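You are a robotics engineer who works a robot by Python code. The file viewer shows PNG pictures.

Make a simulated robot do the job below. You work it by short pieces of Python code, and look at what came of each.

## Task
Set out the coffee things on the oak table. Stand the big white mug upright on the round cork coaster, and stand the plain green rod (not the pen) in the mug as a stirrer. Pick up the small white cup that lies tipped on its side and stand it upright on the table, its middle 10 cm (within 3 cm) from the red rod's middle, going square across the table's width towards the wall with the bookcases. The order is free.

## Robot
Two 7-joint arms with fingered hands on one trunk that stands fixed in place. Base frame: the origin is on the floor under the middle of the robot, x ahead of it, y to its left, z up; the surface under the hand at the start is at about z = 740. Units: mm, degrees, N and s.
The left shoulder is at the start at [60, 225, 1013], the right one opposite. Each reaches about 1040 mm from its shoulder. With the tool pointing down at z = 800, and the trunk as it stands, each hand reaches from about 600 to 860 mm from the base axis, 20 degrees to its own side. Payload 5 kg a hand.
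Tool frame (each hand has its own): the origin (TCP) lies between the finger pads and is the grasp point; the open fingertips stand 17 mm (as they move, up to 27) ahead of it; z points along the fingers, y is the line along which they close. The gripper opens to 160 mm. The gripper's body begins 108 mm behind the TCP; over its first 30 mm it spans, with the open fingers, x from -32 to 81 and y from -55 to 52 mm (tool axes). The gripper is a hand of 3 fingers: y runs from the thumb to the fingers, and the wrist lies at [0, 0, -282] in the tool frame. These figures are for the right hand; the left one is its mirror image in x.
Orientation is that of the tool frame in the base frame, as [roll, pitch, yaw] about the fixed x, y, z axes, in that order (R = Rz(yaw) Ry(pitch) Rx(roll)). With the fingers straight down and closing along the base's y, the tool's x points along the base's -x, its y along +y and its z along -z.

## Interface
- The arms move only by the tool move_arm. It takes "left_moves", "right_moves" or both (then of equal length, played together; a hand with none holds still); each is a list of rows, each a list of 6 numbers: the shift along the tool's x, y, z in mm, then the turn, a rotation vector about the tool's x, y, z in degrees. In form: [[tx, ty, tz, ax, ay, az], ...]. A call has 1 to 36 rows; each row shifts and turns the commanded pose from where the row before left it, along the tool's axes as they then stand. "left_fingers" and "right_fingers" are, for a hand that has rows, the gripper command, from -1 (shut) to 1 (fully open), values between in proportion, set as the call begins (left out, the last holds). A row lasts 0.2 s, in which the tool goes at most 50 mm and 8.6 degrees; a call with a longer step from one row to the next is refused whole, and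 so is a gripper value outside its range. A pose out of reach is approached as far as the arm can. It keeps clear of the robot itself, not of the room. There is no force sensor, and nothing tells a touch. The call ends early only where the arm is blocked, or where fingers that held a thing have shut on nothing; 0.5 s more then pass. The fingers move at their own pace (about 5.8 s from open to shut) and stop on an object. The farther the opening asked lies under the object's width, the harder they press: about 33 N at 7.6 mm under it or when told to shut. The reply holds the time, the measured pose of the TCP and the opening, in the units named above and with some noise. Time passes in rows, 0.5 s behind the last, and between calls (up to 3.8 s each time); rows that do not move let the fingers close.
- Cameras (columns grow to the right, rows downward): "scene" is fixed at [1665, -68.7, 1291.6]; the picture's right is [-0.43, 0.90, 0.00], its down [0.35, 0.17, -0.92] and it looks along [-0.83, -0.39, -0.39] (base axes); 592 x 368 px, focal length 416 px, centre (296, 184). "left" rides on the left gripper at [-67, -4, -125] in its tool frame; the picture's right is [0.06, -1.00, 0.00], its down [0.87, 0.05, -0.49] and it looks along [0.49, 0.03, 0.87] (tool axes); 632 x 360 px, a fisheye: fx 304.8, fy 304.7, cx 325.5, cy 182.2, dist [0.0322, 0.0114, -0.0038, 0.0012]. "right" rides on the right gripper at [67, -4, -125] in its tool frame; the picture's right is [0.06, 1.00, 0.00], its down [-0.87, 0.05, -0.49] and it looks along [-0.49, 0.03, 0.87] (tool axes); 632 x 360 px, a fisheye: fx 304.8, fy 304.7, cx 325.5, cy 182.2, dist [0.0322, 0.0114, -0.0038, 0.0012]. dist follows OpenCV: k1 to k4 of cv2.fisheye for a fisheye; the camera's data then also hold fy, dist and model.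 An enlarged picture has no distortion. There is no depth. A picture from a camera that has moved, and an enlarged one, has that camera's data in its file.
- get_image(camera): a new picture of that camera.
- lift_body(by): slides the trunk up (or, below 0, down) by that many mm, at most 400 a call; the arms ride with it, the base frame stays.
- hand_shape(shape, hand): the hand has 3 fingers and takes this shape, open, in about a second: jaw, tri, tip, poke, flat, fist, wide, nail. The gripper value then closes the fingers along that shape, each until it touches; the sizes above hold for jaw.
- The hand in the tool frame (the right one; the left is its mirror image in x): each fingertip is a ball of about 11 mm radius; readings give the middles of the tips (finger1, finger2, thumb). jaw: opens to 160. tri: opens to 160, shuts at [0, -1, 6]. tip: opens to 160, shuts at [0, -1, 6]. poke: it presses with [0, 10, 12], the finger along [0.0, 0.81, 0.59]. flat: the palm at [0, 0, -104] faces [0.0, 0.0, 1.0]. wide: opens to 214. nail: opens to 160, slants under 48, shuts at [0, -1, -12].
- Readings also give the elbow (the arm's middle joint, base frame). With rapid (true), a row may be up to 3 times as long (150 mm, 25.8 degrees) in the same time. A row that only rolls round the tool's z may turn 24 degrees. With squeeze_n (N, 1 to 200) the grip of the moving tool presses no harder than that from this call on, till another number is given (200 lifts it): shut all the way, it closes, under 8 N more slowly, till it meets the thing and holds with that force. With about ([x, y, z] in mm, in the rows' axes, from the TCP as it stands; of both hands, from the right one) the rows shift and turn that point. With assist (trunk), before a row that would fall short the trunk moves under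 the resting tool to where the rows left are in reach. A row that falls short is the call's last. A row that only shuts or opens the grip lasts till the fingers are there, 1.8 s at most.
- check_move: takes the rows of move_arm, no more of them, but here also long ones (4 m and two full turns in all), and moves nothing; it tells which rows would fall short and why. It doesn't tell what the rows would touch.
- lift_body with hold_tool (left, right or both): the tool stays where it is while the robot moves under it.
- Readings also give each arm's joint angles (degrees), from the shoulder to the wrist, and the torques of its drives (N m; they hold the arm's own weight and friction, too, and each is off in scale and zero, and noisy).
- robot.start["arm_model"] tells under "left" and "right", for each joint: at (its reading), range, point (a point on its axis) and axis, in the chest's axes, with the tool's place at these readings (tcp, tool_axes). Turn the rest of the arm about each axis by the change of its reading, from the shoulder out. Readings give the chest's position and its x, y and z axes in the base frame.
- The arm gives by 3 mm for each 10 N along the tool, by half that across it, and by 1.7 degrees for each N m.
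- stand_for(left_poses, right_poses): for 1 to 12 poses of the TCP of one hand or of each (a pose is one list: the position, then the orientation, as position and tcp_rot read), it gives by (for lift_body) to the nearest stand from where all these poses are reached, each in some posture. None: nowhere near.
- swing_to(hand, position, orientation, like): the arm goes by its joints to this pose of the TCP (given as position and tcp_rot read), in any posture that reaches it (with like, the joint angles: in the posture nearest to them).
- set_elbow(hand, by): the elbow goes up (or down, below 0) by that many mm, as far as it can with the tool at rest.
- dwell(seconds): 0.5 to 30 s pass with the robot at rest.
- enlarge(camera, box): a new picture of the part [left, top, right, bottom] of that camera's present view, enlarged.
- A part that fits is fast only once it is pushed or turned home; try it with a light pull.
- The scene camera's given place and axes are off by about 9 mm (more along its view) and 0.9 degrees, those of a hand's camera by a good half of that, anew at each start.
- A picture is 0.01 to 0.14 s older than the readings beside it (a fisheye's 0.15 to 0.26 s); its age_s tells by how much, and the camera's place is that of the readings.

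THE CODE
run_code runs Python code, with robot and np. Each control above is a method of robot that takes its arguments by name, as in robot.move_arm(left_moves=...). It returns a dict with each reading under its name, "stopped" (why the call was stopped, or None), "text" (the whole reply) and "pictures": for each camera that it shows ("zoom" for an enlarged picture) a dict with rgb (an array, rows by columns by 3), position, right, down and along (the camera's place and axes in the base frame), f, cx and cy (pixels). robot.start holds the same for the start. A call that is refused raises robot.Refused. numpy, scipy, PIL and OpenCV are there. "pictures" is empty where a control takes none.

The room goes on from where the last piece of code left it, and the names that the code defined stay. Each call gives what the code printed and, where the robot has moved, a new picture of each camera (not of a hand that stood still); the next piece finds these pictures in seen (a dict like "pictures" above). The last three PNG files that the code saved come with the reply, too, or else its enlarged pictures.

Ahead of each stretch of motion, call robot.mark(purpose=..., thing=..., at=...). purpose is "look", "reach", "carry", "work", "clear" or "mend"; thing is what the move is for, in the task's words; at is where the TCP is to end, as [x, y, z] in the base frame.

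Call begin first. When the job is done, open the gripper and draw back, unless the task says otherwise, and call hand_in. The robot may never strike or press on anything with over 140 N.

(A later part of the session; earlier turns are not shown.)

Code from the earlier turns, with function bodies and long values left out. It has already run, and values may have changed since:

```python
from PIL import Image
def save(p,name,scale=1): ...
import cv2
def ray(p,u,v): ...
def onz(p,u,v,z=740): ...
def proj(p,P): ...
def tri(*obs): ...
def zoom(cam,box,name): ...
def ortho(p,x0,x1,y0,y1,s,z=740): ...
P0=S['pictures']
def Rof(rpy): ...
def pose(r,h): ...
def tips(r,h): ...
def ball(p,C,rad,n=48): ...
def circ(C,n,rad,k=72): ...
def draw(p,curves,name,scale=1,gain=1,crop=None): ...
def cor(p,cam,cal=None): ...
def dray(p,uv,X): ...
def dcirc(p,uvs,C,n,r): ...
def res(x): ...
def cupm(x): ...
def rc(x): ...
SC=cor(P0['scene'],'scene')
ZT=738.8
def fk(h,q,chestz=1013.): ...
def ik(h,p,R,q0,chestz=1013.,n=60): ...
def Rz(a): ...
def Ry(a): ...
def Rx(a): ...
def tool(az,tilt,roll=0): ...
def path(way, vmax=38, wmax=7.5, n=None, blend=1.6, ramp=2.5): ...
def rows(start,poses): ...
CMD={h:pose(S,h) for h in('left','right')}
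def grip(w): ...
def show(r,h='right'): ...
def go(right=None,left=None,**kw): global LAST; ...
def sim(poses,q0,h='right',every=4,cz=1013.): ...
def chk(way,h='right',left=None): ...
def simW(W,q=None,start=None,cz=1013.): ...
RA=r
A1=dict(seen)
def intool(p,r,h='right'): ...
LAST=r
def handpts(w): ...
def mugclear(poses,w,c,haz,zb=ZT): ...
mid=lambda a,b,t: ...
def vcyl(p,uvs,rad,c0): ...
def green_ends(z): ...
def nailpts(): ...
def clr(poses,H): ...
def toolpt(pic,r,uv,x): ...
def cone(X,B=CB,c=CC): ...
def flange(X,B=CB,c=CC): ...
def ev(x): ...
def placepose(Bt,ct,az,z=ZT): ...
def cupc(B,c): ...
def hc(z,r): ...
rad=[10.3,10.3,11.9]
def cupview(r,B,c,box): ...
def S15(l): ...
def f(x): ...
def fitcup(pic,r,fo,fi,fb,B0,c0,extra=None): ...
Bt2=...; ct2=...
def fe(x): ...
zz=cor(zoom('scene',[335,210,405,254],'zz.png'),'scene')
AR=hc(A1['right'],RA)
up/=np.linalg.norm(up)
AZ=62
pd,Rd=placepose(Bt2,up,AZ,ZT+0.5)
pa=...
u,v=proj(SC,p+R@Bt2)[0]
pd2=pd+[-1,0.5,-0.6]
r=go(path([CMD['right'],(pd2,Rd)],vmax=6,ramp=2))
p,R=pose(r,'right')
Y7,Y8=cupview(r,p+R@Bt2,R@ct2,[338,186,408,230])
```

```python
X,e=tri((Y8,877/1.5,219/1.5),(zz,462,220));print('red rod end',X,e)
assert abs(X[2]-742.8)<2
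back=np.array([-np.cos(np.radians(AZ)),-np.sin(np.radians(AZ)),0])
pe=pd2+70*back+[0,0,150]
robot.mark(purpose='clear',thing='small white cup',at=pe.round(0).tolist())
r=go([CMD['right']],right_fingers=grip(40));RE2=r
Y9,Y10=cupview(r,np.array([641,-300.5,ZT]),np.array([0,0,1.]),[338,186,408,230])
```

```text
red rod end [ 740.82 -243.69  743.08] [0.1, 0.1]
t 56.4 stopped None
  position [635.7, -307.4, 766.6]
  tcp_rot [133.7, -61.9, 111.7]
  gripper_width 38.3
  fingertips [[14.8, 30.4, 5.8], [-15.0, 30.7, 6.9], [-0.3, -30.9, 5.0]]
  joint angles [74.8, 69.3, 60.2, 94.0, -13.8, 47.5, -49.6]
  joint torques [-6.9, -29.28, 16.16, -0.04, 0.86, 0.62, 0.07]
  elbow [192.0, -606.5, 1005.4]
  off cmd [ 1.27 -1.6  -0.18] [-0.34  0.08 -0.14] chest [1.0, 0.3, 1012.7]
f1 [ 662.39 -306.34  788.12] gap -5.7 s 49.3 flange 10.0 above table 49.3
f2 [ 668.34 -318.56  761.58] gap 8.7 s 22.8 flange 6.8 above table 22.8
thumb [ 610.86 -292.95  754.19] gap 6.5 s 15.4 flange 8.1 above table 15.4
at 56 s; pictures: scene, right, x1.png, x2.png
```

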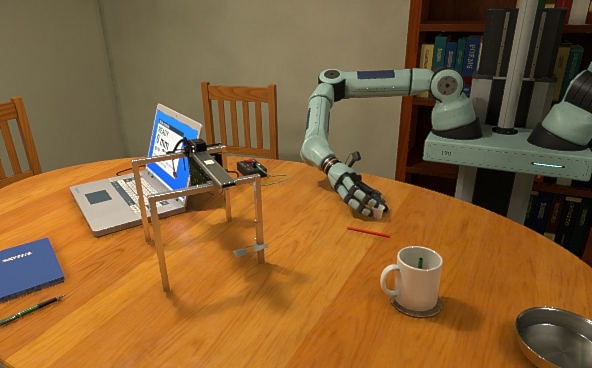

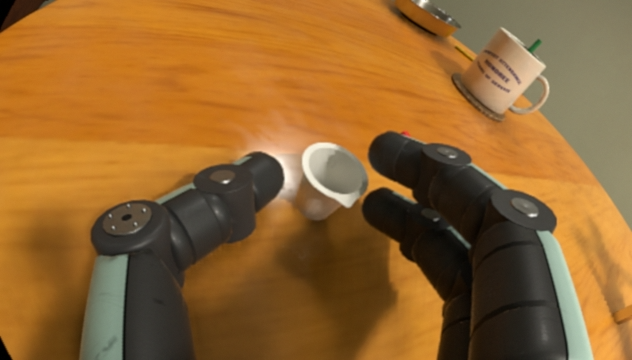

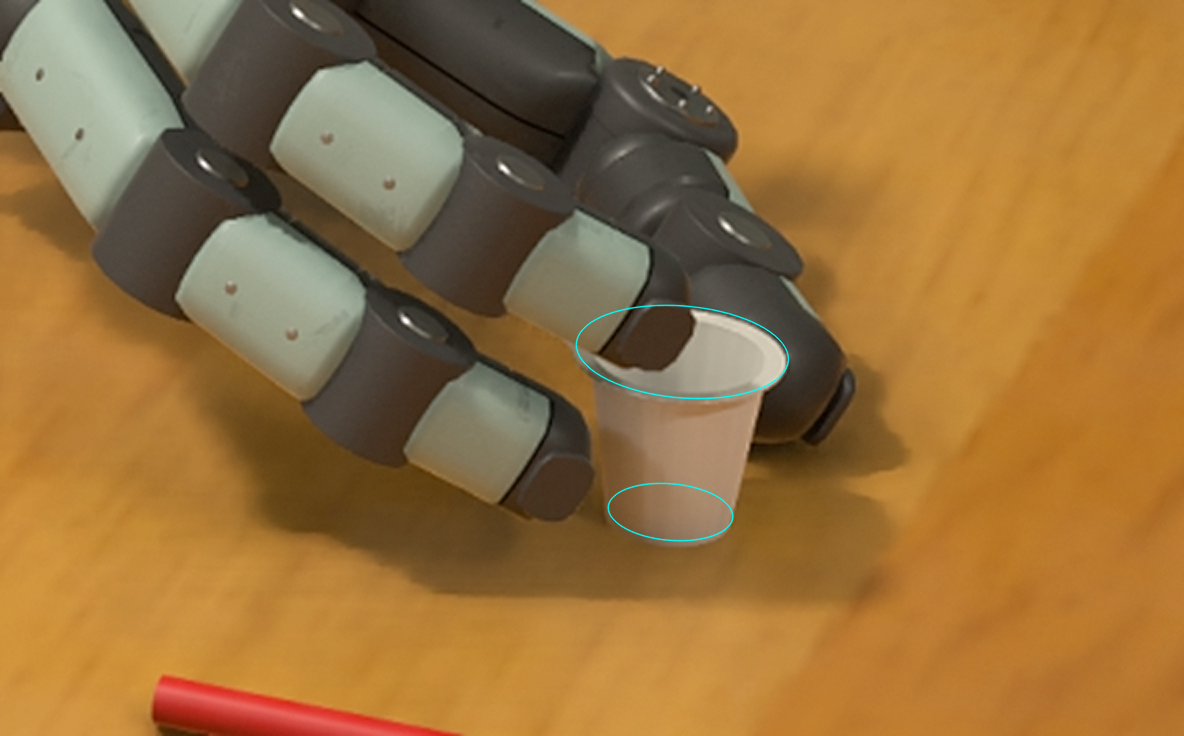

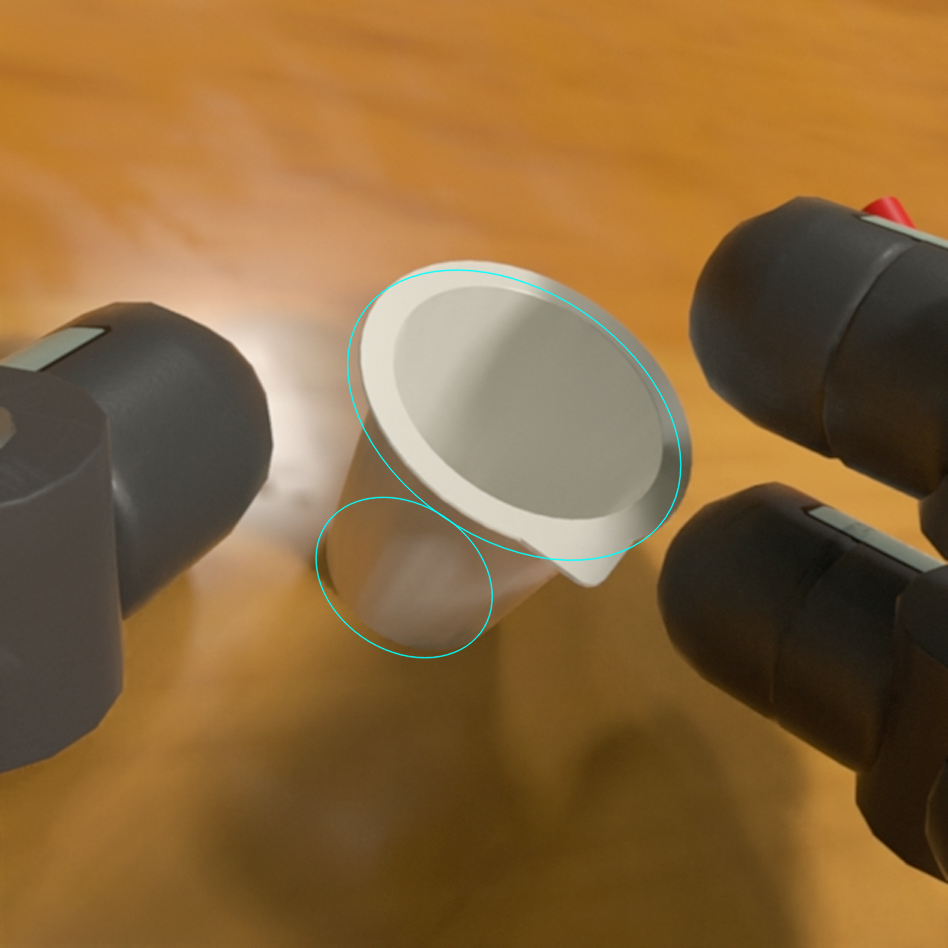

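```python
pe=pd2+90*back+[0,0,170]
pa=path([CMD['right'],(pd2+45*back+[0,0,28],Rd,16),(pe,Rd)],vmax=30,ramp=2,blend=1.2)
H=np.c_[np.array(LAST['right_fingertips']),rad];cc_=np.array([642,-300.7])
print([round((np.hypot(np.maximum(np.linalg.norm((p+H[:,:3]@R.T)[:,:2]+[1.3,-1.6]-cc_,axis=1)-17.2,0),np.maximum((p+H[:,:3]@R.T)[:,2]-ZT-30,0))-H[:,3]).min(),1) for p,R in pa])
assert chk(pa)==['every row is in reach']
robot.mark(purpose='clear',thing='small white cup',at=pe.round(0).tolist())
r=go(pa,right_fingers=1);RF=r
e1=cor(zoom('scene',[335,195,425,251],'e1.png'),'scene');e2=cor(zoom('scene',[360,230,500,325],'e2.png'),'scene')
s_now=robot.get_image(camera='scene')['pictures']['scene']
d=np.abs(s_now['rgb'].astype(int)-P0['scene']['rgb'].astype(int)).clip(0,85).astype(np.uint8)*3
Image.fromarray(cv2.resize(d,None,fx=2,fy=2)).save('d.png')
```

```text
[np.float64(3.9), np.float64(7.9), np.float64(16.1), np.float64(27.0), np.float64(42.0), np.float64(62.2), np.float64(86.7), np.float64(112.5), np.float64(138.9), np.float64(158.9), np.float64(165.6)]
t 59.0 stopped None
  position [593.9, -386.8, 937.9]
  tcp_rot [133.8, -61.8, 111.7]
  gripper_width 159.9
  fingertips [[15.1, 90.9, 6.9], [-15.2, 91.7, 6.9], [0.3, -91.6, 4.7]]
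  joint angles [85.0, 52.2, 71.4, 95.0, -11.6, 64.2, -46.8]
  joint torques [-5.54, -28.21, 15.86, -4.74, 1.07, 0.63, 0.03]
  elbow [128.7, -609.3, 1123.9]
  off cmd [ 1.72 -1.53  1.12] [-0.45  0.09 -0.05] chest [1.0, 0.3, 1012.3]
at 59 s; pictures: scene, right, e1.png, e2.png, d.png
```

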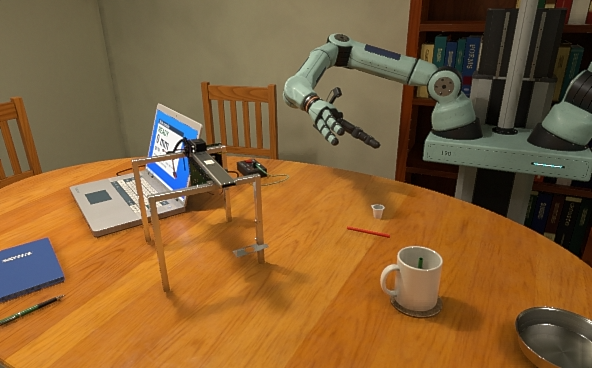

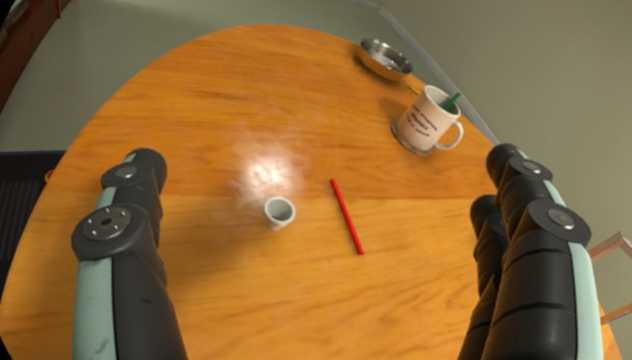

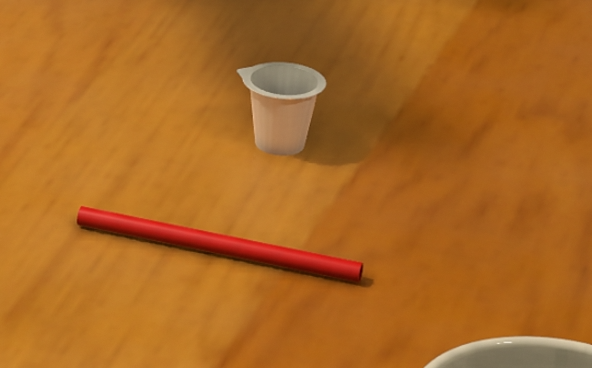

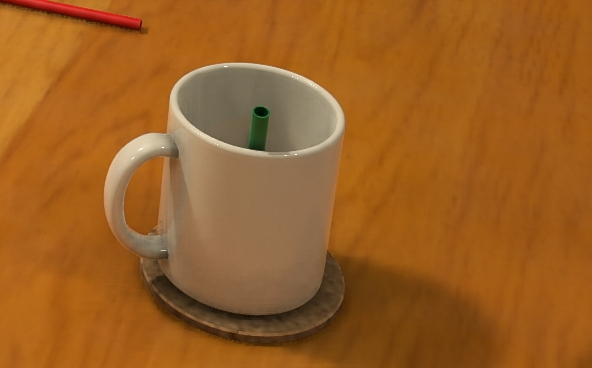

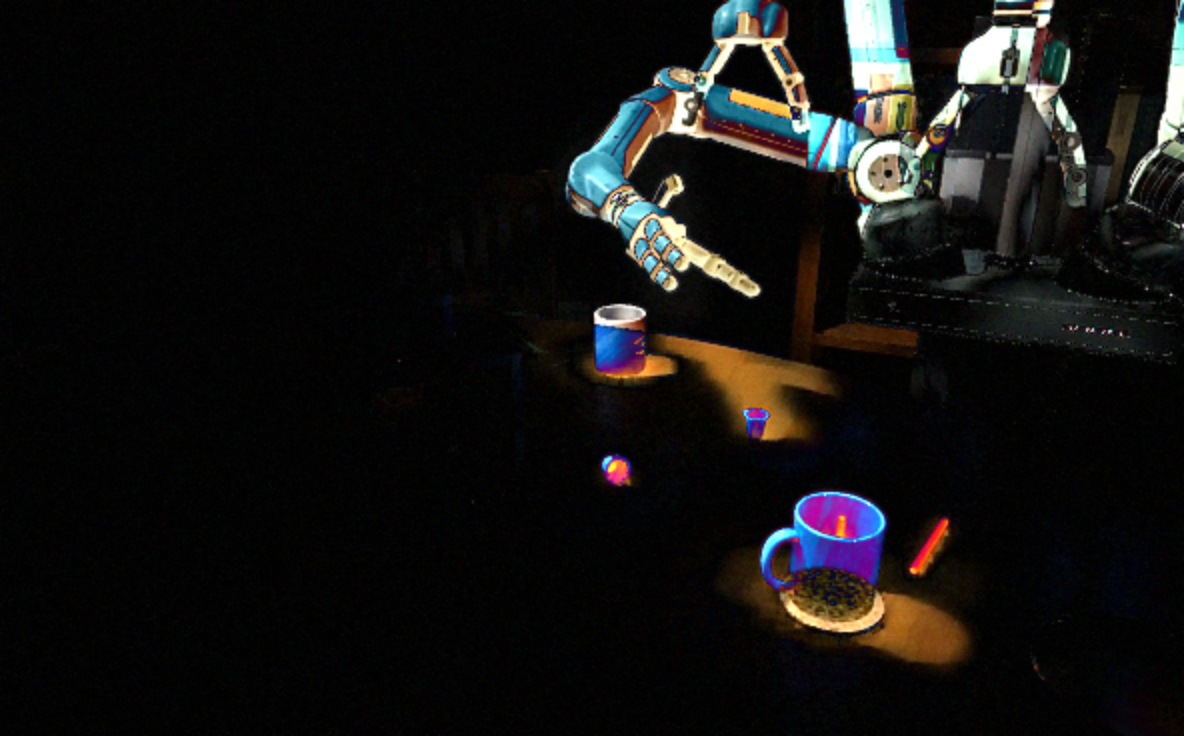

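```python
F=hc(robot.get_image(camera='right')['pictures']['right'],RF)
cm,e=tri((e1,285,80),(F,280,210));ra,ea=tri((e1,80,216),(F,361,252));rb,eb=tri((e1,360,271),(F,333.5,181))
print(cm,e,ra,ea,rb,eb);d=cm[:2]-(ra+rb)[:2]/2;print('cup from rod middle',d,np.linalg.norm(d))
```

```text
[ 643.39 -300.25  768.89] [0.2, 0.2] [ 743.35 -354.23  743.91] [1.1, 1.1] [ 743.06 -244.52  743.94] [0.9, 0.9]
cup from rod middle [-99.81  -0.87] 99.818729365379
at 59 s; pictures: none, as the robot has not moved
```

Request:
hand_in()

```text
Handed in.
```

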